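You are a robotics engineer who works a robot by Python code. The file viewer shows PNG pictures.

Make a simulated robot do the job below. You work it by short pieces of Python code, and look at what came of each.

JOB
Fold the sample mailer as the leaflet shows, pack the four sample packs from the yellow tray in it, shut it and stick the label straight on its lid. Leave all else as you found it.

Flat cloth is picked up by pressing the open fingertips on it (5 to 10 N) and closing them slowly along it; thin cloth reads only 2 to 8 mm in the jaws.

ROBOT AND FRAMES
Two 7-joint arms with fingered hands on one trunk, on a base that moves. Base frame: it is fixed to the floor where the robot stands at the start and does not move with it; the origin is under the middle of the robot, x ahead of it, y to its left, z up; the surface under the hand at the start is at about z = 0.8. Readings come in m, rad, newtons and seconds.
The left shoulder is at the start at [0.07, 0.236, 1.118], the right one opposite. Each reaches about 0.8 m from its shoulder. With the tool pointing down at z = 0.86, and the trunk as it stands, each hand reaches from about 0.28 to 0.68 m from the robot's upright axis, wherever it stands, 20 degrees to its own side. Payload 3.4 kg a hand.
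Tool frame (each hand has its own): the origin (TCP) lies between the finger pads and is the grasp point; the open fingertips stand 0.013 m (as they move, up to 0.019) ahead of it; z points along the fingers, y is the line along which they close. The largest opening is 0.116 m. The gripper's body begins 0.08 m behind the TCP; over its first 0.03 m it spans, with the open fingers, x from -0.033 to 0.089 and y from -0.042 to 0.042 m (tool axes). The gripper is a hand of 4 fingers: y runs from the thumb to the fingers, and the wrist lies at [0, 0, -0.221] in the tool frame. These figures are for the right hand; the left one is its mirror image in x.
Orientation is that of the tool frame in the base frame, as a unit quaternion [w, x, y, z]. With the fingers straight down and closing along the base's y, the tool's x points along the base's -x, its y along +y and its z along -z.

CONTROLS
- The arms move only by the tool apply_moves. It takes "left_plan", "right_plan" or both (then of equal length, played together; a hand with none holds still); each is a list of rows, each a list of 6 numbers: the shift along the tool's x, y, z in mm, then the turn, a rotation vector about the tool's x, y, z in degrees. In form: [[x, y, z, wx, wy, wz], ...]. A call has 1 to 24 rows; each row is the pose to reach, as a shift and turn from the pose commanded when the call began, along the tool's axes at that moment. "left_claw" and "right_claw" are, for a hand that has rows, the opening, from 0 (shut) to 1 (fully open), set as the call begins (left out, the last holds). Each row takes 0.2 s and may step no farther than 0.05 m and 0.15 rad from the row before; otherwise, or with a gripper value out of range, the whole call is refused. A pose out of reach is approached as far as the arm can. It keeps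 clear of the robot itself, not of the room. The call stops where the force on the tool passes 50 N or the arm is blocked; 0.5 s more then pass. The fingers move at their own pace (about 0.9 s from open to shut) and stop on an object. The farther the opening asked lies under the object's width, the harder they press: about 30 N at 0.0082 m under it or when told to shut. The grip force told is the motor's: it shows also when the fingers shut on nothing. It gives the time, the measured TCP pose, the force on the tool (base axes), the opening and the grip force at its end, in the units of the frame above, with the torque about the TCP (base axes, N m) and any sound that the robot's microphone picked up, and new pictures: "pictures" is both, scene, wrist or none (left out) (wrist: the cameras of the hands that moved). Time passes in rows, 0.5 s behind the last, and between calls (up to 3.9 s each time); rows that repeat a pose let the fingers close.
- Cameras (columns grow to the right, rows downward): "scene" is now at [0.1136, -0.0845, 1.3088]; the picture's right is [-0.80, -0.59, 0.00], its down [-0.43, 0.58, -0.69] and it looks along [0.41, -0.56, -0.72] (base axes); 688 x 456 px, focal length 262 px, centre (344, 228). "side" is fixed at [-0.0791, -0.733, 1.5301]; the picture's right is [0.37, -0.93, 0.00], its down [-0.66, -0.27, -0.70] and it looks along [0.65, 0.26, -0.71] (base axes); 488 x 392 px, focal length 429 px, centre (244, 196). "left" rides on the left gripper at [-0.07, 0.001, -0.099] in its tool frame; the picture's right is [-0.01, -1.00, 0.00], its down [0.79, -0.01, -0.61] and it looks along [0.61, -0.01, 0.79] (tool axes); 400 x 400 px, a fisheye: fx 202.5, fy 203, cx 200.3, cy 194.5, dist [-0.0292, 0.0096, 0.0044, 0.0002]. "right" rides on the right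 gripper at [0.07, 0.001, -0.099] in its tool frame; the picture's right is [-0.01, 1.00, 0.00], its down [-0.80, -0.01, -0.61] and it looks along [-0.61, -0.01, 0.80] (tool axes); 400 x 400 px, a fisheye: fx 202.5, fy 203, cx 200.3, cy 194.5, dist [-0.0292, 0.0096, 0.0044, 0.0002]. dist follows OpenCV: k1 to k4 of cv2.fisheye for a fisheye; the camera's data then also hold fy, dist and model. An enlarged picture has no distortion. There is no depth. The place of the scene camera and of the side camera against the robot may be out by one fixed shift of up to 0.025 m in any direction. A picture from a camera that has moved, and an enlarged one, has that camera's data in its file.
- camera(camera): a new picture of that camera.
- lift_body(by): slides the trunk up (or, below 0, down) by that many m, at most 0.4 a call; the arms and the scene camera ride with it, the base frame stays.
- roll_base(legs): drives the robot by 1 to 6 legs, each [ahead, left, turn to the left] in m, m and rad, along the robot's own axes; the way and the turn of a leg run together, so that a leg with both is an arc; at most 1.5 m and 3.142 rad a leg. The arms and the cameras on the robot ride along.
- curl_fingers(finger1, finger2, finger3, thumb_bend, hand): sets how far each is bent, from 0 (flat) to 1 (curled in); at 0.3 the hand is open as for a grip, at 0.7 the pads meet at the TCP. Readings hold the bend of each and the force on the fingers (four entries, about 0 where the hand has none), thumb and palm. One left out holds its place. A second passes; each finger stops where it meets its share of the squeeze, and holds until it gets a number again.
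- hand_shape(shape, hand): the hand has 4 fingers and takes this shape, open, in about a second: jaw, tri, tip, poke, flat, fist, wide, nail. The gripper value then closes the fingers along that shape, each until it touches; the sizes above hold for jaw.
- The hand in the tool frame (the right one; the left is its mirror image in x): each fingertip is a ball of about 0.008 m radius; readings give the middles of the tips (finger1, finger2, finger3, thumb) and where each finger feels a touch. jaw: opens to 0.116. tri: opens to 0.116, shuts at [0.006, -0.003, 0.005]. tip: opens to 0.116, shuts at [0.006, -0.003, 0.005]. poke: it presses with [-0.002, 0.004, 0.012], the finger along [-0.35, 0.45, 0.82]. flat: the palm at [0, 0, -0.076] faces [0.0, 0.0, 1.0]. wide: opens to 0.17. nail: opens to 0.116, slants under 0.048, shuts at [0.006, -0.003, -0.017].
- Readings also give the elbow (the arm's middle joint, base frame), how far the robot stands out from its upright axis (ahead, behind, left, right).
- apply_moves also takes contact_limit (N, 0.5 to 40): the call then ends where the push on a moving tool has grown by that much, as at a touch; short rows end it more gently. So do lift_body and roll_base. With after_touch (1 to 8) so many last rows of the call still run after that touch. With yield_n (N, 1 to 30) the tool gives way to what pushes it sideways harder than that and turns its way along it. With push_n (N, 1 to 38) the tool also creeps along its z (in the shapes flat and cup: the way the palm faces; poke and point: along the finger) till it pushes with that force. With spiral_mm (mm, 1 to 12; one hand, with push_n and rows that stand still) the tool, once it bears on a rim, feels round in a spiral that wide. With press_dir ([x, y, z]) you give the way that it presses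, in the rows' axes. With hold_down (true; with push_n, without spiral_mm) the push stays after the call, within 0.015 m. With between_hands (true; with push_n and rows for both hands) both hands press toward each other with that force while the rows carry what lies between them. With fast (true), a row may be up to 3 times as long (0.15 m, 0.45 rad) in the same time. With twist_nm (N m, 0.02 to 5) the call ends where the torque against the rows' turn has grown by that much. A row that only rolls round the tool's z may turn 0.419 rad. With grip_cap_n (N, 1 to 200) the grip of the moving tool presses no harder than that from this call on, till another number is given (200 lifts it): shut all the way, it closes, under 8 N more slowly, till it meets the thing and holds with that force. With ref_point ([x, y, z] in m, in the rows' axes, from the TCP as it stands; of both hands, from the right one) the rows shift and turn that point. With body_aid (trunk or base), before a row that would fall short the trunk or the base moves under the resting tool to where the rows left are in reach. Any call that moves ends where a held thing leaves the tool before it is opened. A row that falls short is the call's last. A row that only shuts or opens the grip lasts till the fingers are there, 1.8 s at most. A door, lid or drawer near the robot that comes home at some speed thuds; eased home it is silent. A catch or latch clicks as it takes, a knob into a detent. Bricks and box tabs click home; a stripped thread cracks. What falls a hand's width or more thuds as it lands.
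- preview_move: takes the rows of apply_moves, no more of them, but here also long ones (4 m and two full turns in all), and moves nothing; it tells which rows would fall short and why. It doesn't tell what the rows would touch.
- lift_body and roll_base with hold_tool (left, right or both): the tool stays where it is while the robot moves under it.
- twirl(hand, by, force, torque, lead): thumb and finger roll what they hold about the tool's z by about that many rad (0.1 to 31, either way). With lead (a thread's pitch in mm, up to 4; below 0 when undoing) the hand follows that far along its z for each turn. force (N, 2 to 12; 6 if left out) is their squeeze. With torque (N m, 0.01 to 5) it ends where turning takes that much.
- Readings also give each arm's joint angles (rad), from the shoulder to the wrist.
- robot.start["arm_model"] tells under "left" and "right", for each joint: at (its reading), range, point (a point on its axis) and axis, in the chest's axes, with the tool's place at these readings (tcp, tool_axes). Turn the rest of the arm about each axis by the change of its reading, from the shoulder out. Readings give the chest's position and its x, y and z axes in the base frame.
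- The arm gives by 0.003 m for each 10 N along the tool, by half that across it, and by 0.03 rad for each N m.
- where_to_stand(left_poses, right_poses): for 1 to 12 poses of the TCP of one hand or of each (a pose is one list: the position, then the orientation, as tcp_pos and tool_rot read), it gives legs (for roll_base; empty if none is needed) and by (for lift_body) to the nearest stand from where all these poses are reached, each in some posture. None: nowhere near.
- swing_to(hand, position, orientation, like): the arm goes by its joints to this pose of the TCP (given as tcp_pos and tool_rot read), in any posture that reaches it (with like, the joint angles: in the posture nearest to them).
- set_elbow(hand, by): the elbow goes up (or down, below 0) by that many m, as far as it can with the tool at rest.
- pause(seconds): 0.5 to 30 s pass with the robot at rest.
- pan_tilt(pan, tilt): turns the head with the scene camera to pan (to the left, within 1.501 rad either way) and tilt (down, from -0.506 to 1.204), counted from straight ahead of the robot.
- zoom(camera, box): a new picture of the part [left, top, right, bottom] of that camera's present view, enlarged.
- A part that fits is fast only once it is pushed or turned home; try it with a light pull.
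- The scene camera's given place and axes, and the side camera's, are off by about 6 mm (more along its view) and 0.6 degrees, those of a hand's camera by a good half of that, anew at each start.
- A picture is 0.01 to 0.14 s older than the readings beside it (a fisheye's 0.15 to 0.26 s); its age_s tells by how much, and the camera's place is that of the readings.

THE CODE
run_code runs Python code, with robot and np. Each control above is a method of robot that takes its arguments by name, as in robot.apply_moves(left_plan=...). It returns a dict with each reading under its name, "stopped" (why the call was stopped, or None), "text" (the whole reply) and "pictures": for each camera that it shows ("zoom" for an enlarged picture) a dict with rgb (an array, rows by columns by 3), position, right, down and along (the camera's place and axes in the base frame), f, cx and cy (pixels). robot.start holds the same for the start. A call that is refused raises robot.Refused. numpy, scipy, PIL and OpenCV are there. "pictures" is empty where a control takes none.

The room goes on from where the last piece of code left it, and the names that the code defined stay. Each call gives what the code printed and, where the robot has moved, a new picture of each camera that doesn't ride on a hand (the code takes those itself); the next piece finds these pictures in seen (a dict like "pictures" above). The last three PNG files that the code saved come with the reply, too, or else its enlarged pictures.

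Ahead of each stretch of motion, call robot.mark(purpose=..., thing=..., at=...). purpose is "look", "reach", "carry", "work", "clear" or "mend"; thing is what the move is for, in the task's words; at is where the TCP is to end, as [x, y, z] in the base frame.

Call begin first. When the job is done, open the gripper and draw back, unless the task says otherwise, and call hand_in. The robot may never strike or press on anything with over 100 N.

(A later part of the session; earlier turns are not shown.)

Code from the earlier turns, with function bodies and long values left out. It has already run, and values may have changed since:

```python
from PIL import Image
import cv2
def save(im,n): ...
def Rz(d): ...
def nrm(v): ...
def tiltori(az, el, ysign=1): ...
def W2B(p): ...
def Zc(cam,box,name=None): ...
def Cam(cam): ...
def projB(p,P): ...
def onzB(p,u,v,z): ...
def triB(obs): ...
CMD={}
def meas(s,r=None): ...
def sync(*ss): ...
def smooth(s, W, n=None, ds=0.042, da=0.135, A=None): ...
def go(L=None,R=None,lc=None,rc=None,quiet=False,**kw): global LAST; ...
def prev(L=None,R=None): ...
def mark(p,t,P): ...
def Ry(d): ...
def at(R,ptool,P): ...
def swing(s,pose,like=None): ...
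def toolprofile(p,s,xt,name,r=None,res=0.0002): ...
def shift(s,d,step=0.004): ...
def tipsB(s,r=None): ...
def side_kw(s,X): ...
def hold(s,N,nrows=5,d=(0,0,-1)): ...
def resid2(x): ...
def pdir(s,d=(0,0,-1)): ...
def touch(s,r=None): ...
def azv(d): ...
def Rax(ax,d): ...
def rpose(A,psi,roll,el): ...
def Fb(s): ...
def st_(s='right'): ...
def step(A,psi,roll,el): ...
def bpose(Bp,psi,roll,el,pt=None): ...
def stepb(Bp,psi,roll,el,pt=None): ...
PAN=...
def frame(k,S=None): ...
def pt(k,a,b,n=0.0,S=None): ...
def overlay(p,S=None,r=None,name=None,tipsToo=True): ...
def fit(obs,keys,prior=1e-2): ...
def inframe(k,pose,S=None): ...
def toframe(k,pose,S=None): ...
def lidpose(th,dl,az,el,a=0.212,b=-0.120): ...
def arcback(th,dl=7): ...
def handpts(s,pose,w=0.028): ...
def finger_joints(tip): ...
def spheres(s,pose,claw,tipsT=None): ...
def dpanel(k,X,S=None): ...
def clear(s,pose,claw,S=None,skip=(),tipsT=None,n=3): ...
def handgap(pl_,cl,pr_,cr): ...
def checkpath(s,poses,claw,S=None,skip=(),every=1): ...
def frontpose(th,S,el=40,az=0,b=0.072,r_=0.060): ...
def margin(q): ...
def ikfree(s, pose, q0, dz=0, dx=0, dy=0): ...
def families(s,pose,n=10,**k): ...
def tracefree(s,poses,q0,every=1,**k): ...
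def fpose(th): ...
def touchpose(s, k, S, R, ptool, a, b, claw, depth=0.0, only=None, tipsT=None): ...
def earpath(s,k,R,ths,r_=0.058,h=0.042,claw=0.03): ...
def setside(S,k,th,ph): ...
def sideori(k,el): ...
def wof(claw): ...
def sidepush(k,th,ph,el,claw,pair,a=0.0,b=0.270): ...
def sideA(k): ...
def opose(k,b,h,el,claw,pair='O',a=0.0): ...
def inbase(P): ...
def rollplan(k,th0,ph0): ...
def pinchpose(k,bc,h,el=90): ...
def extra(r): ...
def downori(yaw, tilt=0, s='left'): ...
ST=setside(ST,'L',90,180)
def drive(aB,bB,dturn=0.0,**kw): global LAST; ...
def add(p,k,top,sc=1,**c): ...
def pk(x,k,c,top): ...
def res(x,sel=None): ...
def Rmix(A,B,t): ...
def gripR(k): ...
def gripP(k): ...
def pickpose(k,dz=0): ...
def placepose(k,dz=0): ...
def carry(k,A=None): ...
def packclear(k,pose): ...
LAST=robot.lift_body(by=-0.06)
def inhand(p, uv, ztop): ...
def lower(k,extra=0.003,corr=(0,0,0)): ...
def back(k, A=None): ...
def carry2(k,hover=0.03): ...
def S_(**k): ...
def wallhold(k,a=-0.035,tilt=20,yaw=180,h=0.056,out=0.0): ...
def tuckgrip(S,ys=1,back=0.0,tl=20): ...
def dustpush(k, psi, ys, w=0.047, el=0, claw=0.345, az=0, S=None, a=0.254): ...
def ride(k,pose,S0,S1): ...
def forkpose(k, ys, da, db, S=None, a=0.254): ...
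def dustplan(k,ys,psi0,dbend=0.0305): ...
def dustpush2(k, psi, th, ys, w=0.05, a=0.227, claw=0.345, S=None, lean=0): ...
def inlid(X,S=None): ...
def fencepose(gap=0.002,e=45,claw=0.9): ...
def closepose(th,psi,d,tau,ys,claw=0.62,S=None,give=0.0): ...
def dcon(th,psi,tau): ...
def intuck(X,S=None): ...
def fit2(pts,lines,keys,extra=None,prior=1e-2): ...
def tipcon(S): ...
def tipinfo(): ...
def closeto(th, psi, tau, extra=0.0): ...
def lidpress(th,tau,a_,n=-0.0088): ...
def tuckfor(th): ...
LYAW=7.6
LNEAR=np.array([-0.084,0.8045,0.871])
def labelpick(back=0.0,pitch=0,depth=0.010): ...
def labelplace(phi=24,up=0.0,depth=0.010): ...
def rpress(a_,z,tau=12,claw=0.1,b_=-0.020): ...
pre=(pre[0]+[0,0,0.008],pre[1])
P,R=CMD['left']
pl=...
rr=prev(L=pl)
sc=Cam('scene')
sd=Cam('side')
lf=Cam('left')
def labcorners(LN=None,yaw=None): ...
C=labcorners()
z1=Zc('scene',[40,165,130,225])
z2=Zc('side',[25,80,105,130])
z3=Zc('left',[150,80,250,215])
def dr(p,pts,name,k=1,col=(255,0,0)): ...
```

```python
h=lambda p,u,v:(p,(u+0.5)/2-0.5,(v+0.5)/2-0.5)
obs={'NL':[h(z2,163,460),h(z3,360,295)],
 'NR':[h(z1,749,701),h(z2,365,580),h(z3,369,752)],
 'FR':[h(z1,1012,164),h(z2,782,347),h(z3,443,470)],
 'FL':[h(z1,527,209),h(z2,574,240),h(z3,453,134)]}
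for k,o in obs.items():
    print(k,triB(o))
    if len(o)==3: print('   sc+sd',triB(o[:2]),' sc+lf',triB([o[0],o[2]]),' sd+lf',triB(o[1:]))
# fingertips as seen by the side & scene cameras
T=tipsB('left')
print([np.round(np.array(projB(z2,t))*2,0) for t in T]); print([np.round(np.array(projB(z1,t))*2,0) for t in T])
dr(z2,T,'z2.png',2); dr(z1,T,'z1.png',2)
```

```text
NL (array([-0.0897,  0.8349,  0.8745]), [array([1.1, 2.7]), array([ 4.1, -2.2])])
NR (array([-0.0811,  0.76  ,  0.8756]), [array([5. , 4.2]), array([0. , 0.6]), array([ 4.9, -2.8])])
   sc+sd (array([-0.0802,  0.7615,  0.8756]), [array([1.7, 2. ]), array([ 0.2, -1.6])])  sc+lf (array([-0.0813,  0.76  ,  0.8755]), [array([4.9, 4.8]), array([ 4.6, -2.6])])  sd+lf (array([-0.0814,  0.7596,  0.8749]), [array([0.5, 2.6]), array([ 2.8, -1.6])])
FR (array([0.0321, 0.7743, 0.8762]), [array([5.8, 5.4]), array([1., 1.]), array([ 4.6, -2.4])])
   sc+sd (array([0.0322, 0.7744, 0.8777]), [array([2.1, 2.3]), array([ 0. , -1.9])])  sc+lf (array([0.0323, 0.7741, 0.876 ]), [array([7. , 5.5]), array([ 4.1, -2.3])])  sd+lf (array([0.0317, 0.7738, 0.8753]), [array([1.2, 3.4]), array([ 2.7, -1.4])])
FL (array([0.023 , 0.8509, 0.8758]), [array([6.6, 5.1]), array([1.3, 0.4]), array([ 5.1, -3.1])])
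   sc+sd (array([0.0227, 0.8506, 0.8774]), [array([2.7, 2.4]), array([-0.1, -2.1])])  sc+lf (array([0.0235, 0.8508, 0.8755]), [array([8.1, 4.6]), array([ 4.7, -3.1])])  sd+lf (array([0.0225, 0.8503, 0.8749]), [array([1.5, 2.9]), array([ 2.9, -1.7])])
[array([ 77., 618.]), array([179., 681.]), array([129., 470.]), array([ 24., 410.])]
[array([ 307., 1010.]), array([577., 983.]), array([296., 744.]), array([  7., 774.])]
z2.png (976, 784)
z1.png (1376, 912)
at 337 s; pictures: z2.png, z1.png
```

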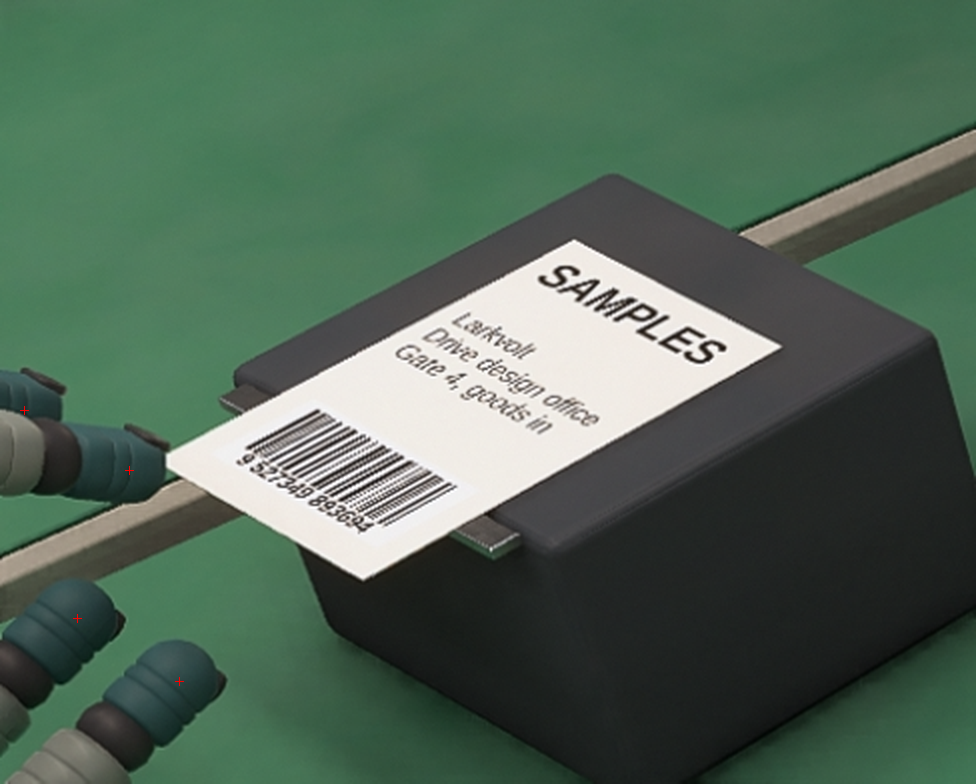

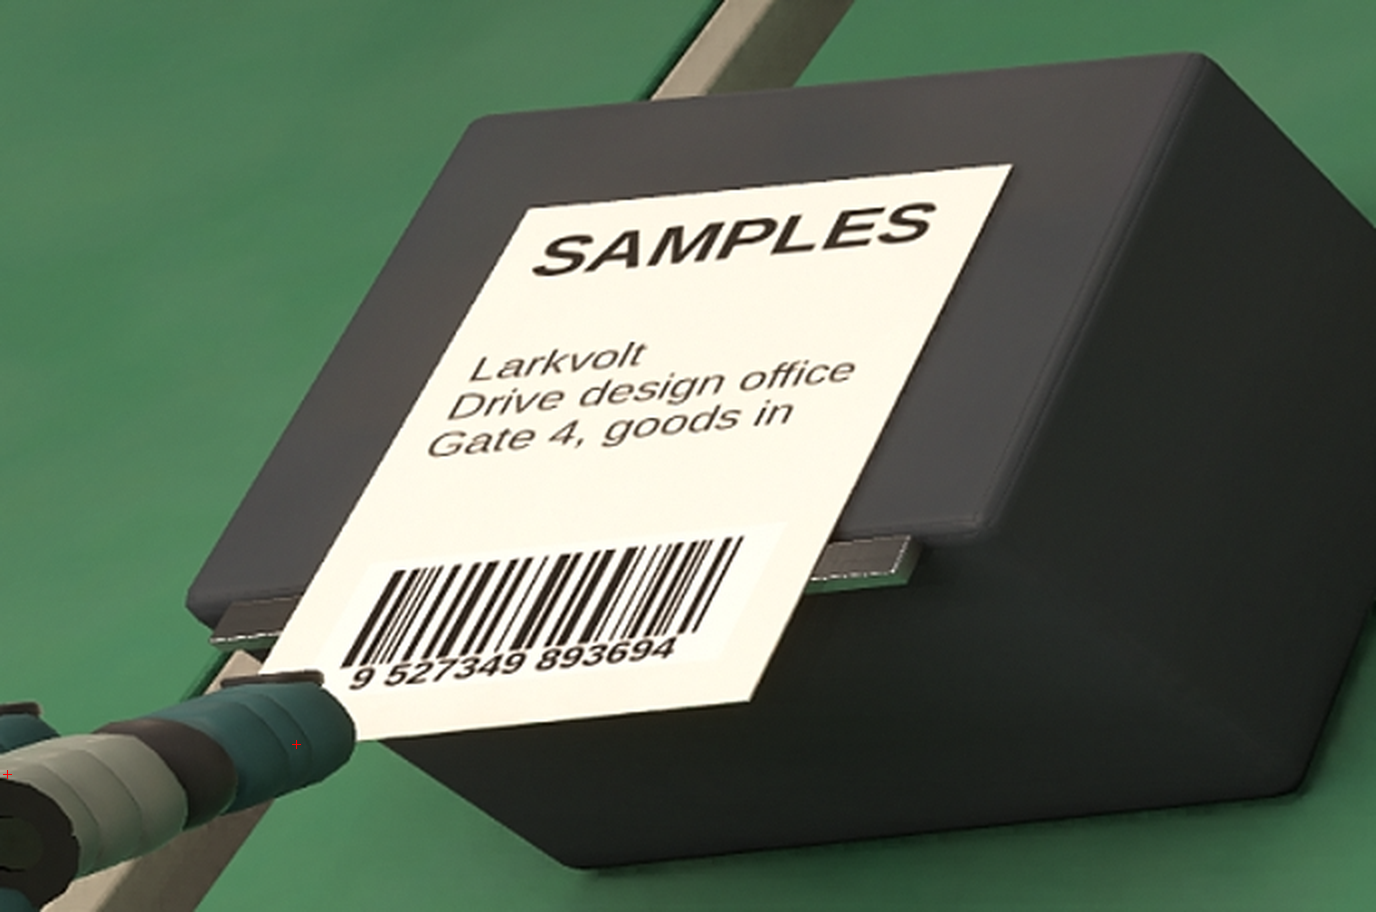

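```python
LNEAR=np.array([-0.0855,0.7975,0.8752]); LYAW=7.4
sync('left')
for pit in (0,2,4):
    for cl in (0.3,0.15,0.0):
        print(pit,cl,clear('left',labelpick(0,pit,0.011),cl,n=2))
Pk=labelpick(0,0,0.011)
print(Pk[0])
Lp=smooth('left',[labelpick(0.018,2,0.011),Pk],ds=0.012,da=0.05)
print(len(Lp)); r=prev(L=Lp)
```

```text
0 0.3 [(16.5, 'table', 'pip0'), (501.9, 'sideL', 'box')]
0 0.15 [(21.8, 'table', 'pip0'), (501.9, 'sideL', 'box')]
0 0.0 [(28.2, 'table', 'pip0'), (501.9, 'sideL', 'box')]
2 0.3 [(18.0, 'table', 'pip0'), (501.9, 'sideL', 'box')]
2 0.15 [(23.2, 'table', 'pip0'), (501.9, 'sideL', 'box')]
2 0.0 [(29.5, 'table', 'pip0'), (501.9, 'sideL', 'box')]
4 0.3 [(19.5, 'table', 'pip0'), (501.9, 'sideL', 'box')]
4 0.15 [(24.6, 'table', 'pip0'), (501.9, 'sideL', 'box')]
4 0.0 [(30.9, 'table', 'pip0'), (501.9, 'sideL', 'box')]
[-0.07954997  0.79827277  0.8752    ]
4
every row is in reach
left fingertips at the last pose, as now bent (base frame): [[0.63, 0.143, 0.852], [0.621, 0.106, 0.851], [0.621, 0.106, 0.902], [0.63, 0.143, 0.902]]
at 337 s; pictures: scene, side
```

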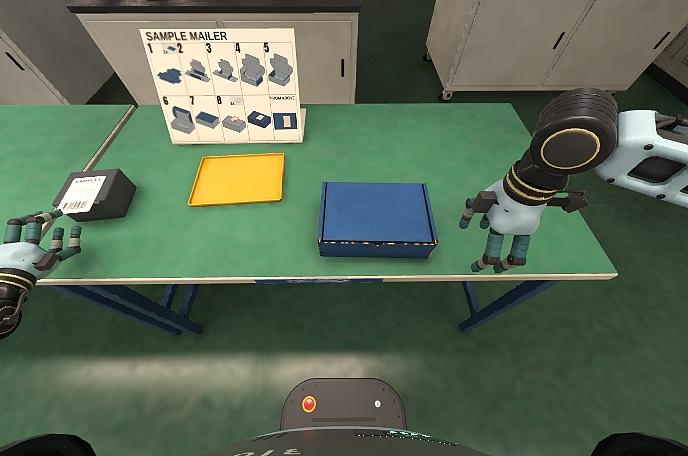

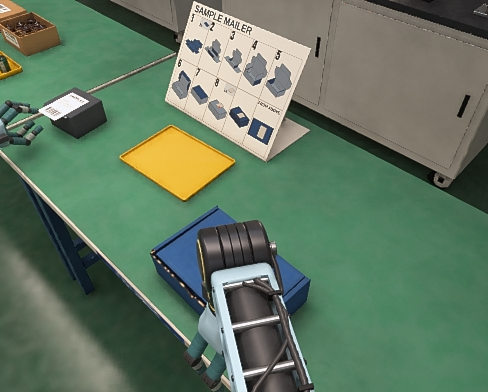

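```python
DEP=0.012
Pk=labelpick(0,0,DEP)
mark('reach','label',Pk[0])
Lp=smooth('left',[labelpick(0.020,2,DEP),Pk],ds=0.012,da=0.05)
r=go(L=Lp,lc=0.16,grip_cap_n=12)
print(meas('left')[0]-Pk[0], tipsB('left'))
z3=Zc('left',[150,110,250,245]); z2=Zc('side',[15,80,95,140])
C=labcorners()
dr(z3,list(C)+list(tipsB('left')),'z3.png',2); dr(z2,list(C)+list(tipsB('left')),'z2.png',2)
```

```text
t 338.8 stopped None
left P [-0.0757  0.796   0.8757] z [0.99 0.13 0.  ] y [ 0.  0. -1.] F [-0.  -0.8  0.2] w 0.0183 g 0.2 ff [0.0, 0.0, 0.0, 0.0, 0.0, 0.1]
right P [-0.2319 -0.0722  0.9697] z [-0.03 -0.   -1.  ] y [-1.    0.04  0.03] F [-0.  -0.8 -0.7] w 0.0715 g 0.1 ff [0.0, 0.0, 0.0, 0.0, 0.1, 0.1]
  > left joints allow a turn about the tool's z of: [3.142, -2.618]
[ 0.00287192 -0.00239424  0.0005    ] [[-0.07445787  0.81592622  0.85881248]
 [-0.06829274  0.77779979  0.85770501]
 [-0.06888115  0.77791741  0.892404  ]
 [-0.07305983  0.8146836   0.89411462]]
z3.png (800, 800)
z2.png (976, 784)
at 339 s; pictures: scene, side, z3.png, z2.png
```

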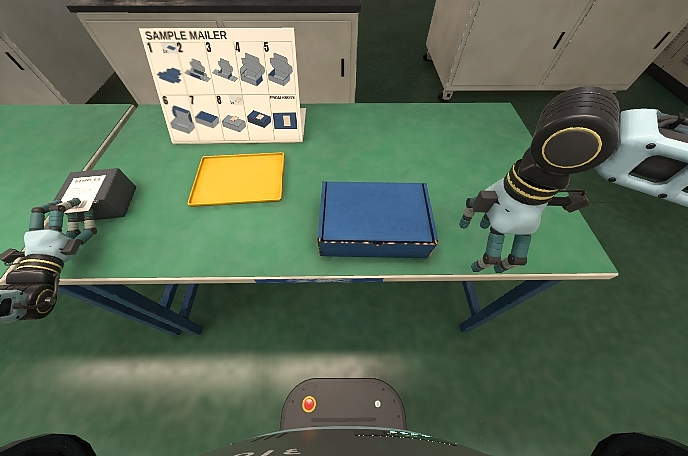

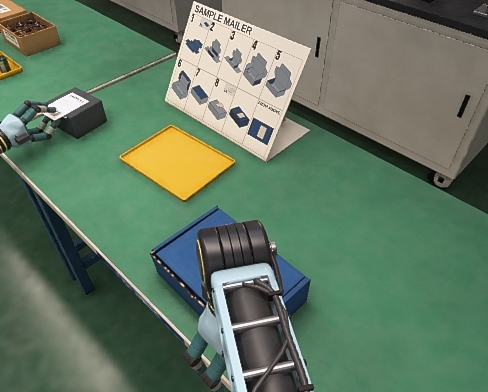

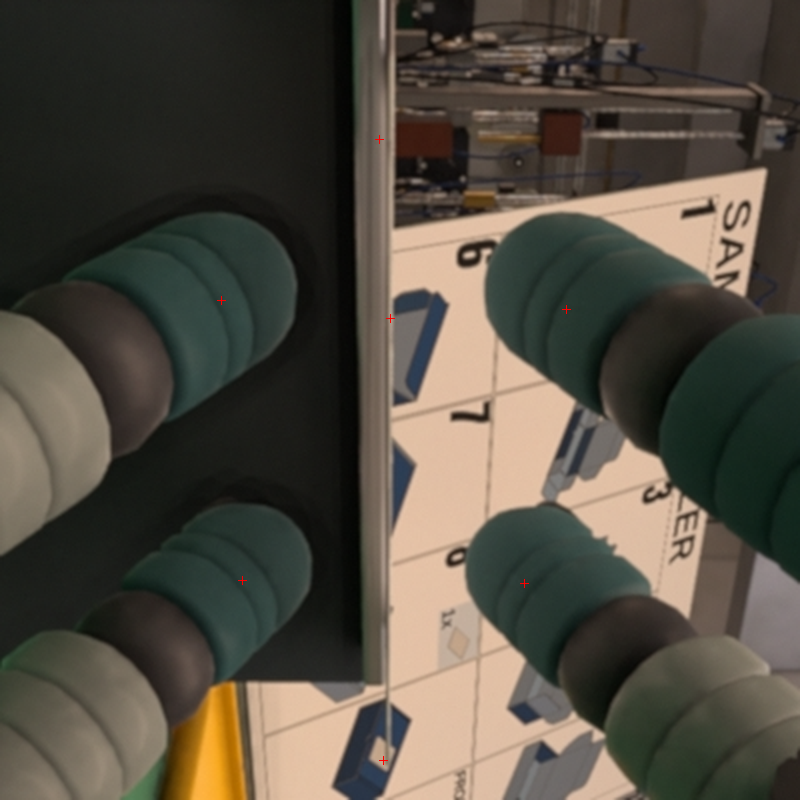

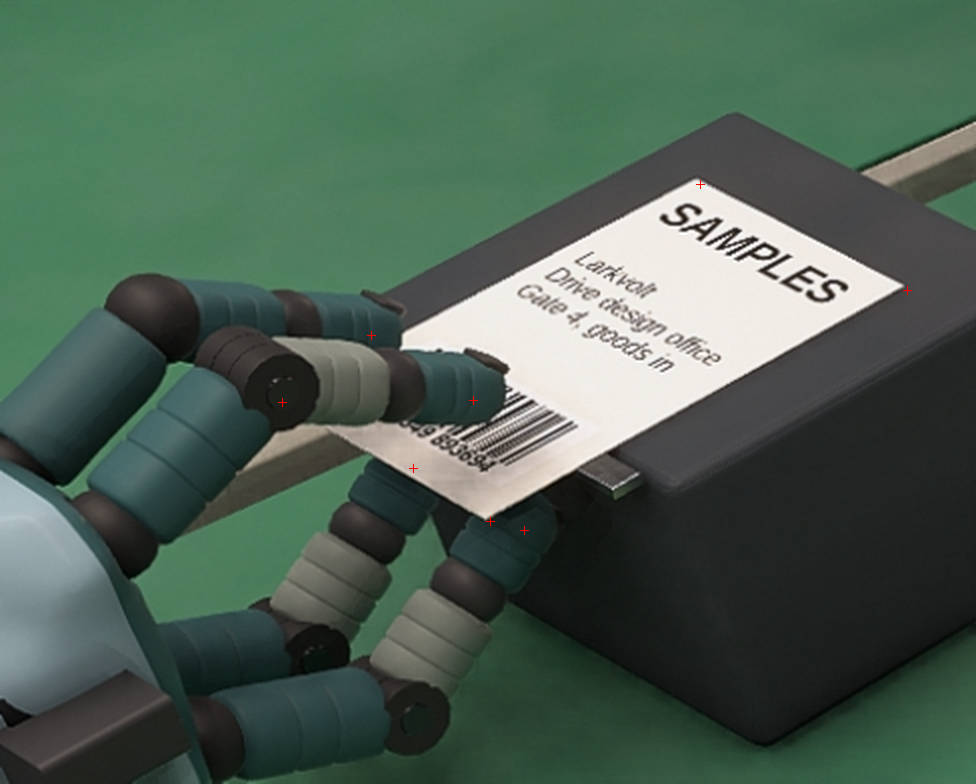

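```python
sync('left'); P,R=CMD['left']
Pg=(P-0.0022*R[:,2]+np.array([0,0,-0.0003]),R)
mark('reach','label',Pg[0])
r=go(L=[Pg]*4,lc=0.0,grip_cap_n=12)
print(meas('left')[0]-Pg[0], tipsB('left'))
print(r['text'][-900:])
z3=Zc('left',[150,110,250,245]); z2=Zc('side',[15,80,95,140])
dr(z3,list(C)+list(tipsB('left')),'z3.png',2); dr(z2,list(C)+list(tipsB('left')),'z2.png',2)
```

```text
t 340.1 stopped None
left P [-0.0782  0.796   0.8772] z [0.99 0.13 0.  ] y [ 0.  0. -1.] F [ 0.3 -0.4  0.2] w 0.0 g 12.3 ff [9.4, 10.2, 9.8, 0.0, 10.3, 0.1]
right P [-0.2318 -0.0722  0.9696] z [-0.03 -0.   -1.  ] y [-1.    0.04  0.03] F [-0.2 -0.1 -0.5] w 0.0715 g 0.0 ff [0.0, 0.1, 0.1, 0.1, 0.1, 0.0]
  > left joints allow a turn about the tool's z of: [3.142, -2.618]
[-0.00028717  0.00024201  0.00180436] [[-0.07598884  0.81622388  0.87035251]
 [-0.07146927  0.77838703  0.87236657]
 [-0.0722502   0.77725606  0.88266274]
 [-0.07564066  0.81493448  0.8806499 ]]
ool_rot: [-0.01, -0.54, 0.841, 0.011]
right_contact_force: [-0.2, 0.0, -0.5]
right_mean force: [0.1, 0.03, 0.12]
right_torque: [0.01, 0.01, -0.01]
right_gripper_width: 0.0715
right_grasp_force: 0.0
right_shape: jaw
right_bend: [0.45, 0.46, 0.45, 0.46]
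right_finger forces: [0.0, 0.1, 0.1, 0.1, 0.1, 0.0]
right_fingertips: [[0.0187, 0.044, 0.0046], [-0.0195, 0.0433, 0.0054], [-0.0186, -0.0434, 0.0054], [0.0189, -0.0435, 0.0035]]
right_joint angles: [1.682, 1.203, -1.674, 2.218, 1.627, -1.566, -2.094]
right_elbow: [-0.1135, -0.7715, 1.1998]
left joints allow a turn about the tool's z of: [3.142, -2.618]
trunk travel left (down, up): [-0.692, 0.248]
robot x, y, heading: [-0.1026, -0.2559, -0.4]
stands out: [0.538, 0.263, 0.71, 0.545]
chest position: [-0.101, -0.2564, 1.1864]
chest axes: [[0.9222, -0.3866, -0.002], [0.3866, 0.9222, -0.0007], [0.0021, -0.0001, 1.0]]
head pan, tilt: [0.0, 0.977]
z3.png (800, 800)
z2.png (976, 784)
at 340 s; pictures: scene, side, z3.png, z2.png
```

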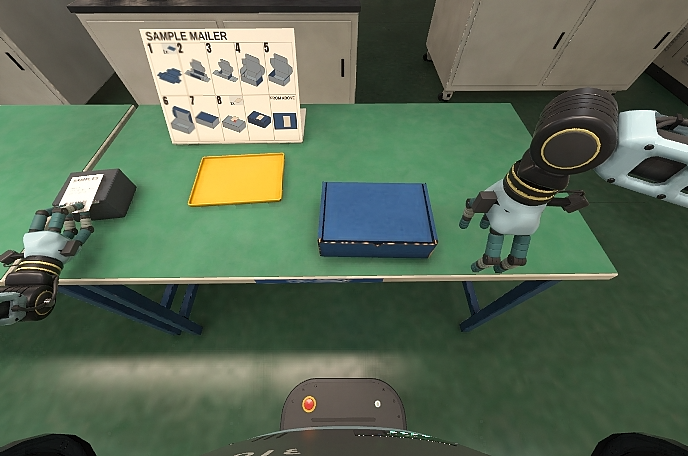

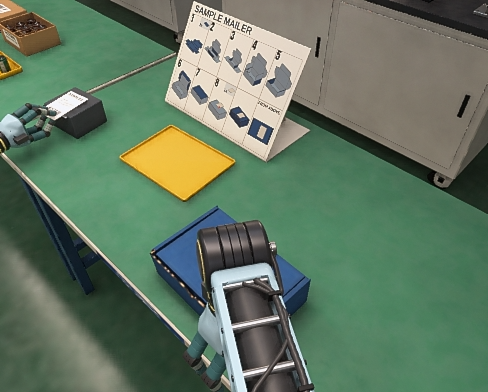

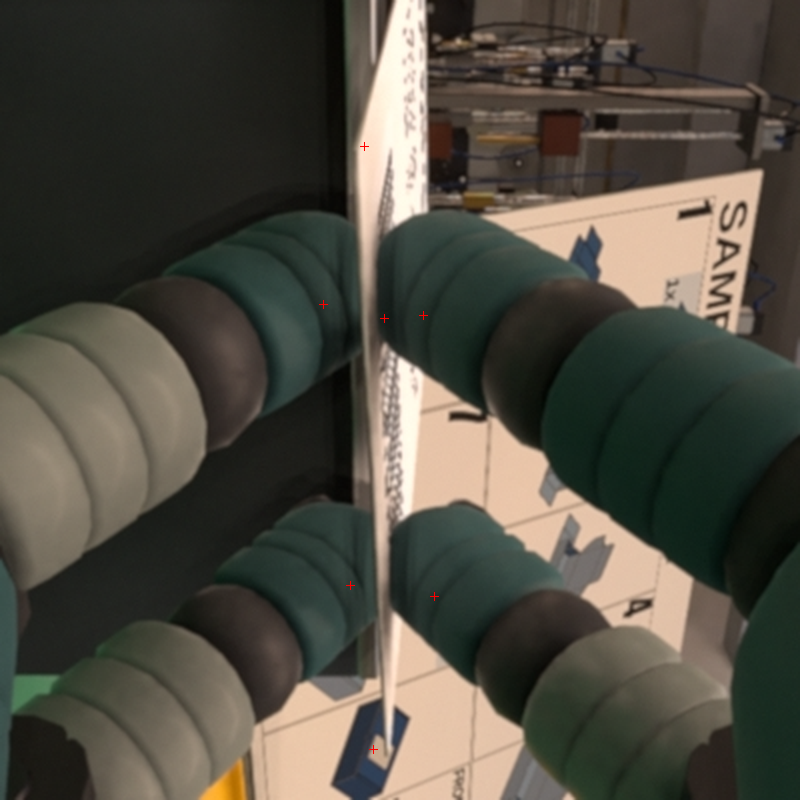

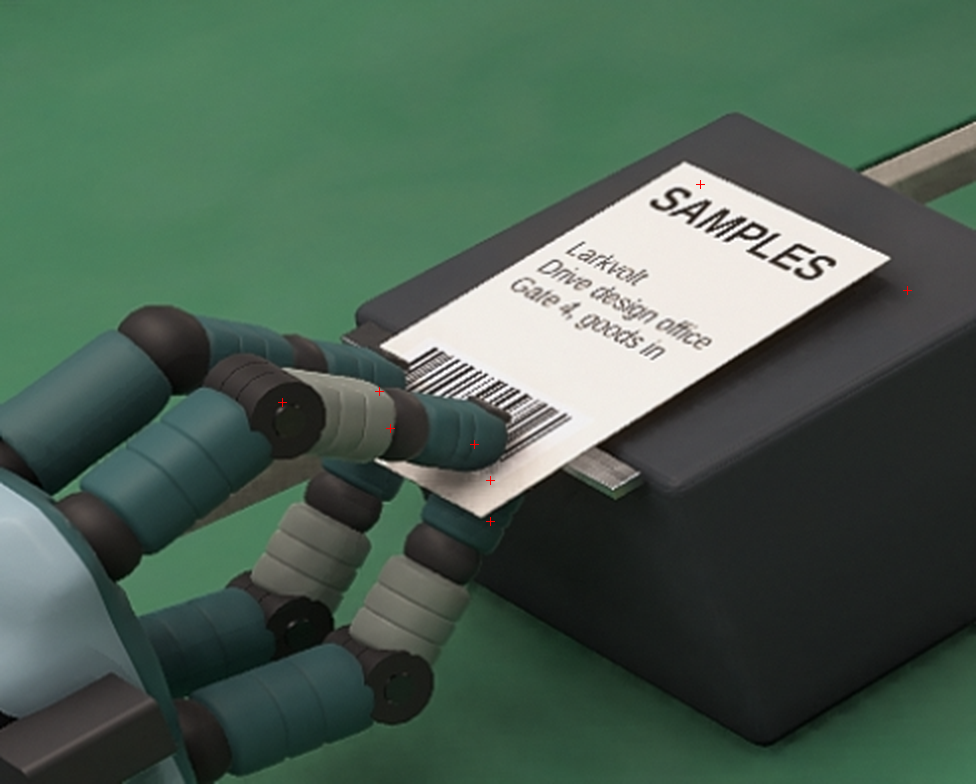

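```python
z1=Zc('scene',[40,160,130,220]); dr(z1,[],'z1.png',2)
b1=Zc('scene',[305,170,450,266]); dr(b1,[],'b1.png',2)
b2=Zc('side',[140,190,325,338]); dr(b2,[],'b2.png',2)
print(PAN if len(str(PAN))<3000 else list(PAN))
```

```text
z1.png (1376, 912)
b1.png (1376, 912)
b2.png (976, 784)
{'base': (None, None, None, [(-0.0845, -0.13), (-0.0845, 0.13), (0.0845, 0.13), (0.0845, -0.13)]), 'back': ('base', (0.0845, 0), (1, 0), [(0.0845, -0.126), (0.0845, 0.126), (0.165, 0.126), (0.165, -0.126)]), 'lid': ('back', (0.165, 0), (1, 0), [(0.165, -0.118), (0.165, 0.118), (0.33, 0.118), (0.33, -0.118)]), 'tuck': ('lid', (0.33, 0), (1, 0), [(0.33, -0.113), (0.33, 0.113), (0.385, 0.113), (0.398, 0.106), (0.404, 0.093), (0.404, -0.093), (0.398, -0.106), (0.385, -0.113)]), 'front': ('base', (-0.0845, 0), (-1, 0), [(-0.0845, -0.126), (-0.0845, 0.126), (-0.163, 0.126), (-0.163, -0.126)]), 'dustL': ('lid', (0, 0.118), (0, 1), [(0.166, 0.118), (0.172, 0.137), (0.186, 0.153), (0.2, 0.165), (0.237, 0.1875), (0.3, 0.1875), (0.322, 0.118)]), 'earBL': ('back', (0, 0.126), (0, 1), [(0.087, 0.126), (0.088, 0.203), (0.091, 0.2065), (0.146, 0.2065), (0.158, 0.181), (0.162, 0.126)]), 'earFL': ('front', (0, 0.126), (0, 1), [(-0.087, 0.126), (-0.088, 0.203), (-0.091, 0.2065), (-0.144, 0.2065), (-0.157, 0.181), (-0.161, 0.126)]), 'sideL': ('base', (0, 0.13), (0, 1), [(-0.086, 0.13), (-0.086, 0.209), (0.086, 0.209), (0.086, 0.13)]), 'spineL': ('sideL', (0, 0.209), (0, 1), [(-0.082, 0.209), (-0.082, 0.2155), (0.082, 0.2155), (0.082, 0.209)]), 'innerL': ('spineL', (0, 0.2155), (0, 1), [(-0.082, 0.2155), (-0.079, 0.2905), (0.079, 0.2905), (0.082, 0.2155)]), 'dustR': ('lid', (0, -0.118), (0, -1), [(0.166, -0.118), (0.172, -0.137), (0.186, -0.153), (0.2, -0.165), (0.237, -0.1875), (0.3, -0.1875), (0.322, -0.118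)]), 'earBR': ('back', (0, -0.126), (0, -1), [(0.087, -0.126), (0.088, -0.203), (0.091, -0.2065), (0.146, -0.2065), (0.158, -0.181), (0.162, -0.126)]), 'earFR': ('front', (0, -0.126), (0, -1), [(-0.087, -0.126), (-0.088, -0.203), (-0.091, -0.2065), (-0.144, -0.2065), (-0.157, -0.181), (-0.161, -0.126)]), 'sideR': ('base', (0, -0.13), (0, -1), [(-0.086, -0.13), (-0.086, -0.209), (0.086, -0.209), (0.086, -0.13)]), 'spineR': ('sideR', (0, -0.209), (0, -1), [(-0.082, -0.209), (-0.082, -0.2155), (0.082, -0.2155), (0.082, -0.209)]), 'innerR': ('spineR', (0, -0.2155), (0, -1), [(-0.082, -0.2155), (-0.079, -0.2905), (0.079, -0.2905), (0.082, -0.2155)])}
at 340 s; pictures: z1.png, b1.png, b2.png
```

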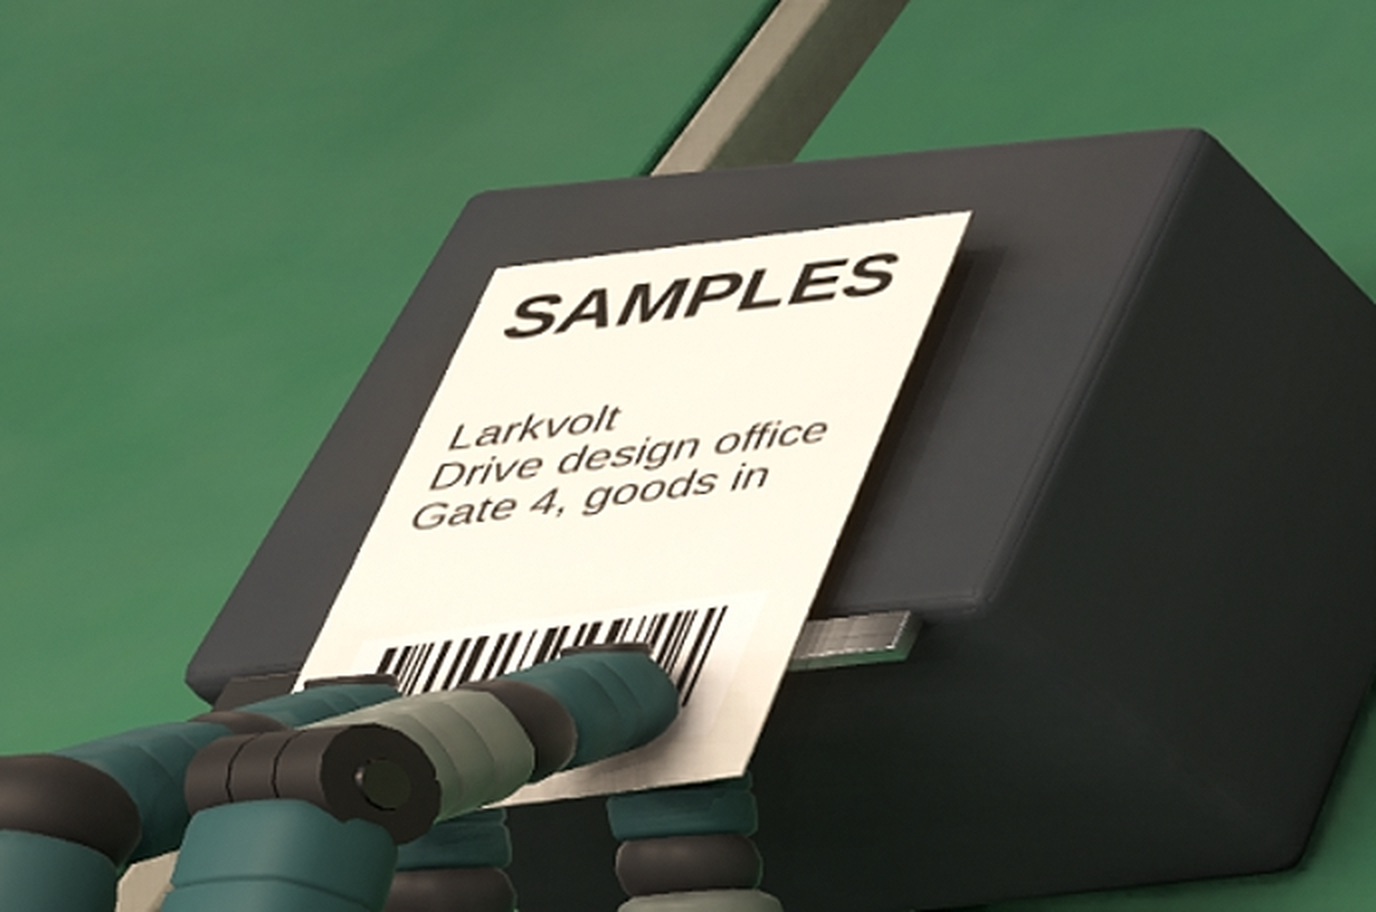

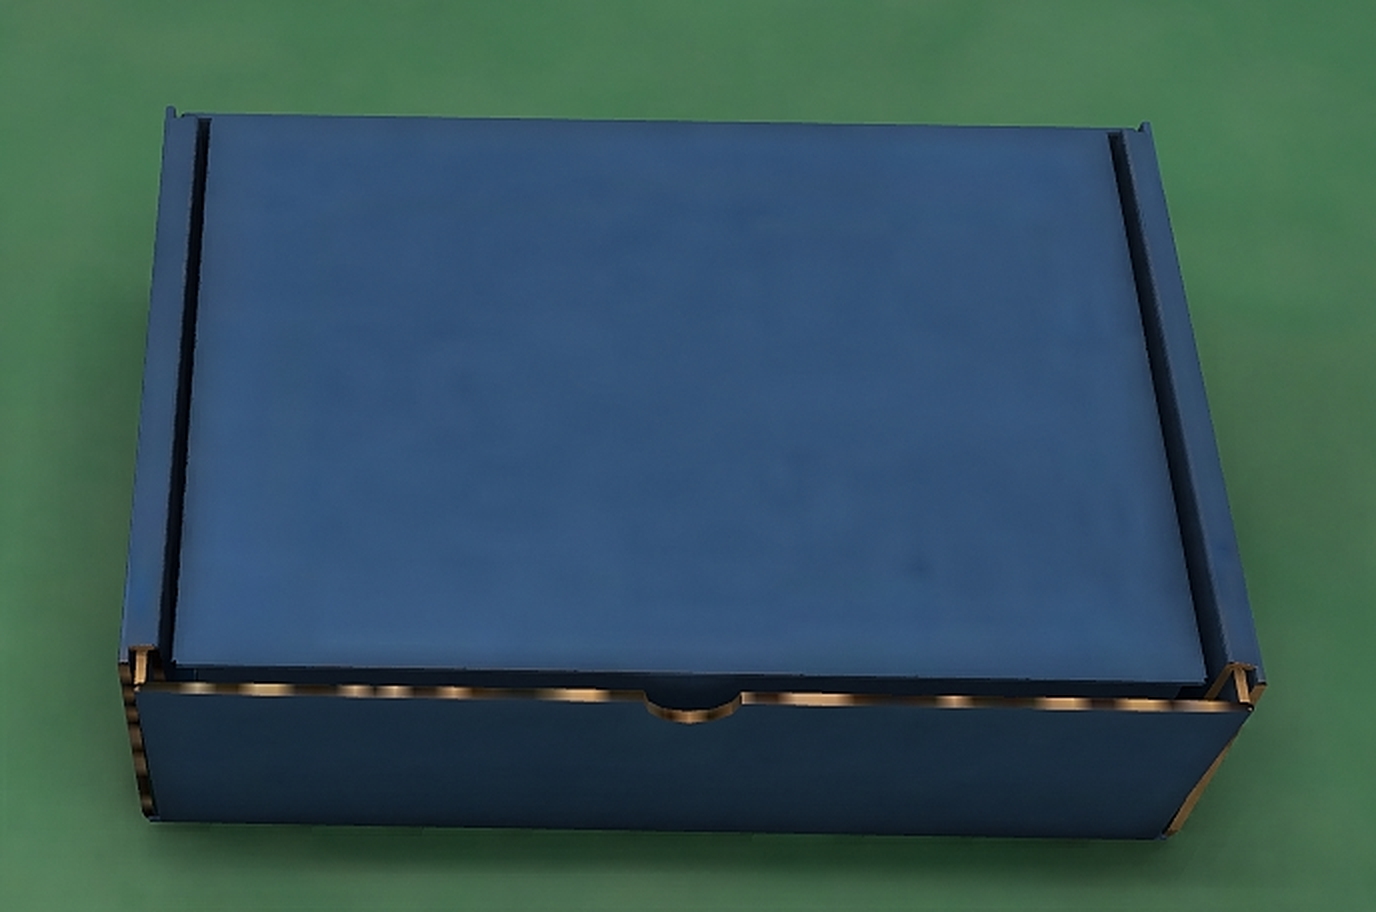

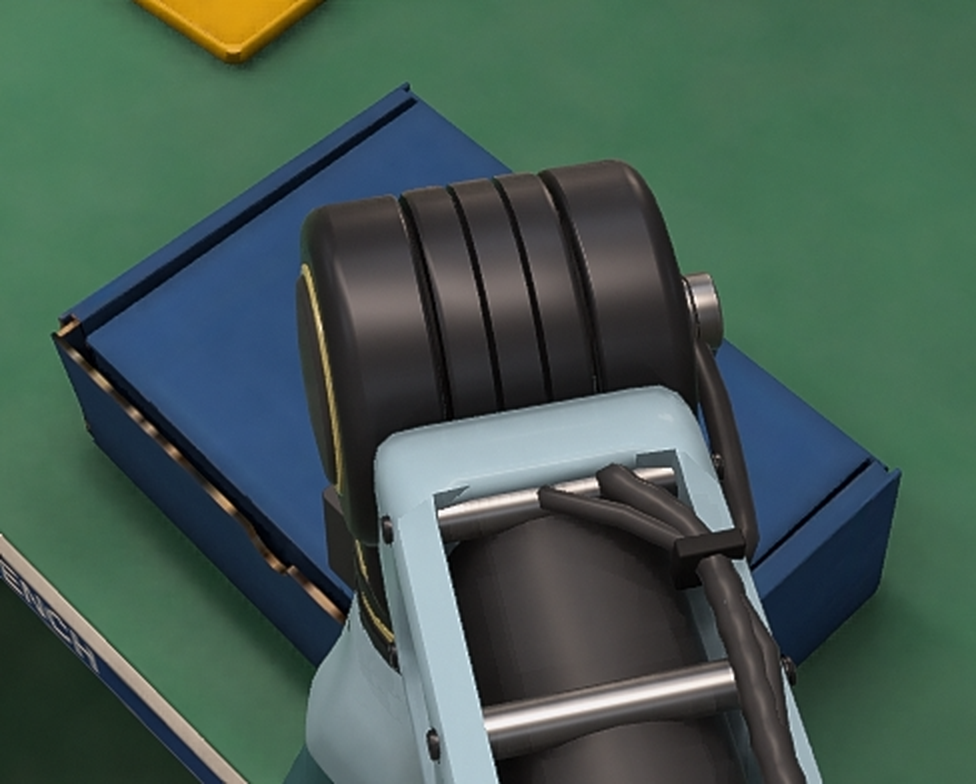

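```python
for k,o in {'FL':[h(b1,175,661),h(b2,88,340)],'BL':[h(b1,210,117),h(b2,413,101)],'BR':[h(b1,1108,130),h(b2,866,459)]}.items(): print(k,triB(o))
LID=np.array([onzB(*h(b1,175,661),0.876),onzB(*h(b1,1205,681),0.876),onzB(*h(b1,1108,130),0.882),onzB(*h(b1,210,117),0.882)])
print(np.round(LID,4),LID.mean(0))
ang=lambda v:np.degrees(np.arctan2(v[1],v[0]))
print('yaw front',ang(LID[0]-LID[1])-90,'back',ang(LID[3]-LID[2])-90,'left',ang(LID[3]-LID[0]),'right',ang(LID[2]-LID[1]))
# label in hand
o={'NR':[h(z1,745,777),h(z2,483,517),h(z3,390,757)],'FR':[h(z1,972,211),h(z2,890,258)],'FL':[h(z1,496,268),h(z2,684,163)]}
Pm,Rm=meas('left')
for k,v in o.items():
    X,e=triB(v); print(k,X,np.round(Rm.T@(X-Pm),4),e)
print(LAST['left_fingertips'],LAST['left_joint angles'] if 'left_joint angles' in LAST else [k for k in LAST if 'joint' in k])
```

```text
FL (array([-0.1646,  0.2108,  0.8762]), [array([0.5, 1.7]), array([ 0.5, -1. ])])
BL (array([-0.0039,  0.2061,  0.8856]), [array([0.5, 1.3]), array([ 0.3, -0.9])])
BR (array([-0.0092, -0.0295,  0.8831]), [array([0.7, 2.1]), array([ 0.5, -1.7])])
[[-1.636e-01  2.111e-01  8.760e-01]
 [-1.715e-01 -2.440e-02  8.760e-01]
 [-6.600e-03 -2.990e-02  8.820e-01]
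 [ 5.000e-04  2.067e-01  8.820e-01]] [-0.08529572  0.09088589  0.879     ]
yaw front -1.9214588435091144 back -1.723125115941187 left -1.5310652526731257 right -1.8896309057345968
NR [-0.0816  0.7597  0.8775] [ 0.0355 -0.0004 -0.008 ] [array([2.2, 1.6]), array([-0. , -1.2]), array([ 0.6, -0.5])]
FR [0.0308 0.7743 0.8858] [ 0.0353 -0.0085  0.1054] [array([2.2, 2.1]), array([ 0. , -1.9])]
FL [0.0207 0.8496 0.8832] [-0.0407 -0.0057  0.1049] [array([3.2, 2.7]), array([-0.2, -2.4])]
[[-0.0198, 0.0069, 0.0047], [0.0183, 0.0048, 0.0044], [0.0193, -0.0055, 0.0035], [-0.0185, -0.0034, 0.0049]] [1.189, 1.23, -2.396, 1.035, -1.311, -1.087, 0.257]
at 340 s; pictures: none, as the robot has not moved
```

```python
l1=Zc('scene',[212,88,304,140]); dr(l1,[],'l1.png',2)
l2=Zc('side',[200,80,290,155]); dr(l2,[],'l2.png',2)
```

```text
l1.png (1376, 912)
l2.png (976, 784)
at 340 s; pictures: l1.png, l2.png
```

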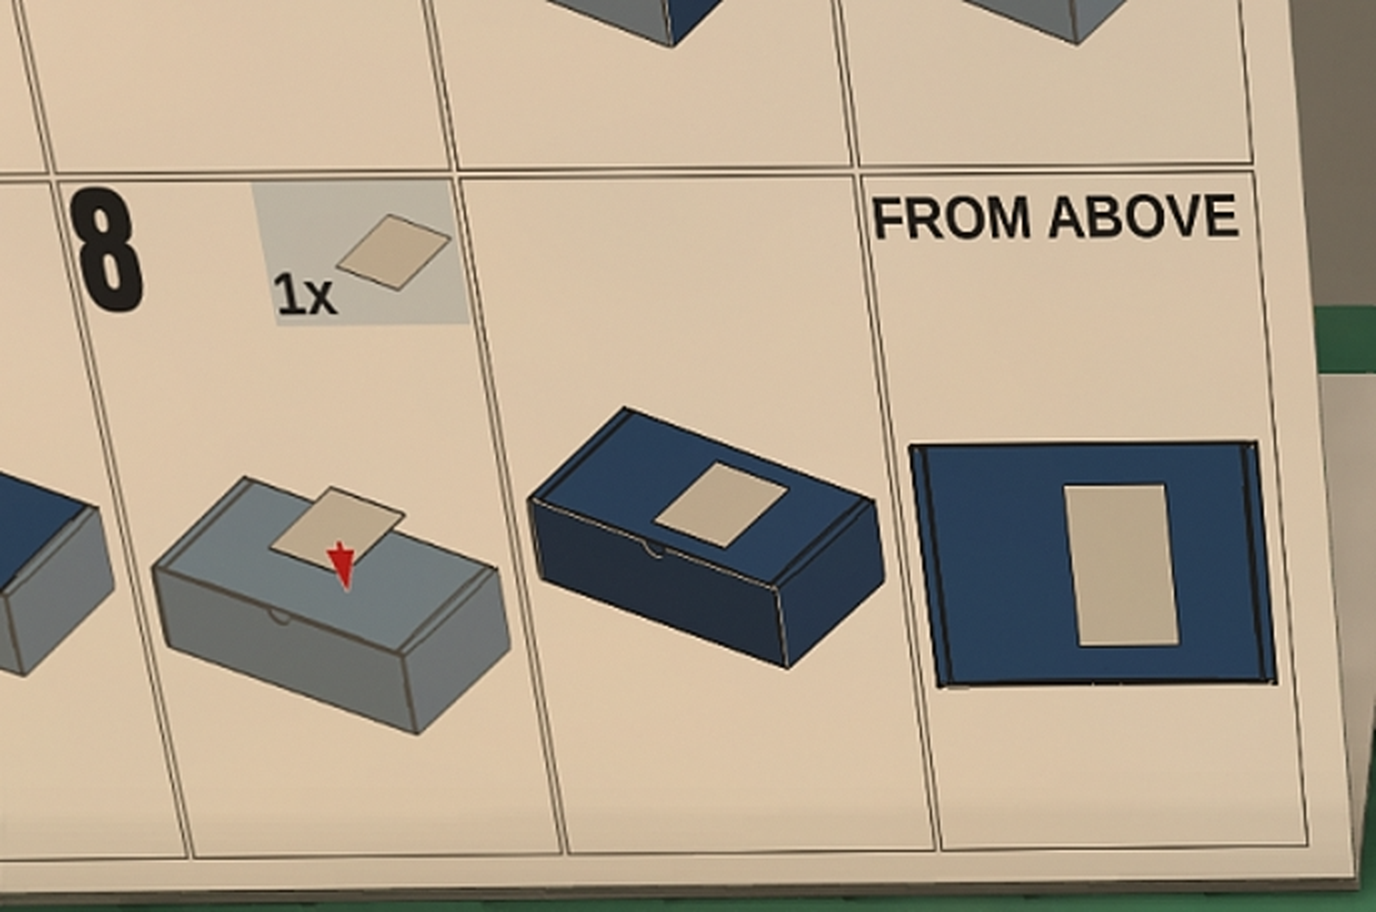

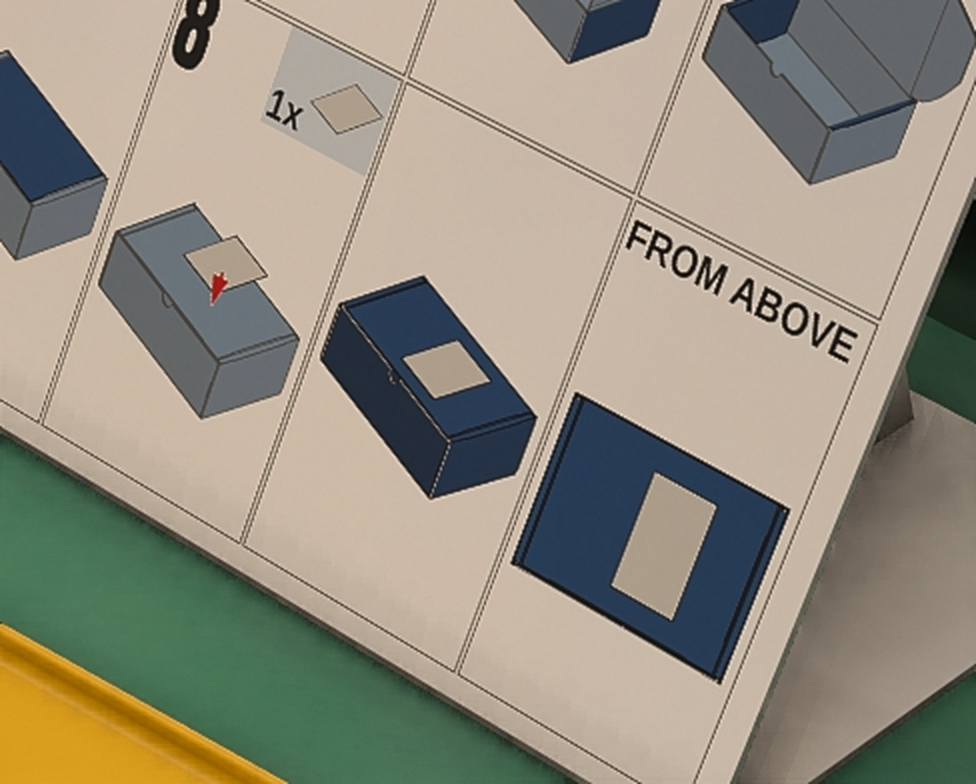

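```python
ST.update(a=-0.0850,b=0.0909,yaw=-1.8)
LIDC=np.array([-0.0858,0.0909,0.880])
def lidpt(a_,b_,dz=0.0):
    P=LIDC+Rz(ST['yaw'])@np.array([a_,b_,0]); P[2]=0.8798+0.036*a_+dz; return P
def labframe(NR,FR,FL):
    u=nrm(FR-NR); v=FL-FR; v=nrm(v-u*(u@v)); return np.stack([u,v,np.cross(u,v)],1),(FR+FL)/2
RLt,FLt=labframe(np.array([0.0355,-0.0004,-0.008]),np.array([0.0353,-0.0080,0.1054]),np.array([-0.0407,-0.0055,0.1049]))
def lplace(phi=22,up=0.0,da=0.0,db=0.0,dyaw=0.0):
    Rl=Rz(ST['yaw']+dyaw)@Ry(phi); R=Rl@RLt.T
    return at(R,FLt,lidpt(0.057+da,-0.020+db,up))
print(Ry(22)@[1,0,0])
for phi in (18,20,22):
    p=lplace(phi); print(phi,np.round(p[0],4),np.round(p[1][:,2],3),[clear('left',p,c,n=1) for c in (0.0,0.12,0.2)],handgap(p,0.12,rpress(0.047,0.887),0.1))
sync()
Ppre=lplace(20,0.022)
A0=CMD['left']
W=[(A0[0]+np.array([-0.004,-0.004,0.030]),A0[1]),
   (np.array([-0.075,0.70,0.945]),tiltori(5,6,1)),
   (np.array([-0.055,0.50,0.965]),tiltori(0,14,1)),
   (np.array([-0.070,0.28,0.970]),tiltori(-2,20,1)),
   (Ppre[0]+np.array([0.005,0.05,0.012]),Ppre[1]),Ppre]
Lc=smooth('left',W,ds=0.036); print(len(Lc))
r=prev(L=Lc)
q=tracefree('left',Lc,LAST['left_joint angles'],every=2)
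```

```text
[ 0.92718385  0.         -0.37460659]
18 [-0.1296  0.0697  0.9146] [ 0.928 -0.029 -0.372] [[(1.5, 'front', 'pip1')], [(-3.2, 'front', 'pip1')], [(-5.1, 'front', 'pip1')]] (27.3, 'tip3', 'pip1')
20 [-0.1284  0.0697  0.9181] [ 0.914 -0.028 -0.404] [[(6.5, 'front', 'pip1')], [(1.9, 'front', 'pip1')], [(-0.2, 'front', 'pip1')]] (25.8, 'tip3', 'pip1')
22 [-0.1271  0.0697  0.9215] [ 0.9   -0.028 -0.436] [[(11.5, 'front', 'pip1')], [(7.0, 'front', 'pip1')], [(4.9, 'front', 'pip1')]] (24.5, 'tip3', 'pip1')
22
every row is in reach
left fingertips at the last pose, as now bent (base frame): [[0.309, -0.511, 0.935], [0.294, -0.546, 0.935], [0.298, -0.548, 0.945], [0.313, -0.513, 0.945]]
    0 [ 1.04  1.43 -1.98  1.23 -1.5  -0.91  0.16] 0.0 0.59 [-0.48  0.67  1.14]
    2 [ 1.15  1.6  -1.92  1.6  -1.4  -0.7  -0.14] 0.0 0.65 [-0.52  0.68  1.17]
    4 [ 1.2   1.63 -1.89  1.85 -1.12 -0.62 -0.5 ] 0.0 0.66 [-0.52  0.68  1.17]
    6 [ 1.22  1.59 -1.85  2.02 -0.8  -0.64 -0.86] 0.0 0.5 [-0.51  0.68  1.17]
    8 [ 1.25  1.48 -1.84  2.14 -0.53 -0.75 -1.13] 0.0 0.38 [-0.48  0.68  1.16]
    10 [ 1.26  1.32 -1.82  2.22 -0.36 -0.94 -1.29] 0.0 0.3 [-0.44  0.67  1.15]
    12 [ 1.23  1.12 -1.76  2.25 -0.23 -1.14 -1.39] 0.0 0.27 [-0.4   0.64  1.13]
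    14 [ 1.22  0.88 -1.73  2.22 -0.14 -1.33 -1.45] 0.0 0.29 [-0.35  0.6   1.11]
    16 [ 0.73  0.6  -1.26  2.15 -0.28 -1.44 -1.83] 0.0 0.36 [-0.36  0.54  1.01]
    18 [ 0.33  0.2  -1.02  2.06 -0.6  -1.41 -2.19] 0.0 0.45 [-0.43  0.44  0.93]
    20 [ 0.45  0.04 -1.19  1.87 -0.63 -1.52 -2.07] 0.0 0.44 [-0.4   0.39  0.94]
    21 [ 0.52 -0.05 -1.27  1.73 -0.61 -1.55 -1.98] 0.0 0.36 [-0.39  0.37  0.95]
at 340 s; pictures: scene, side
```

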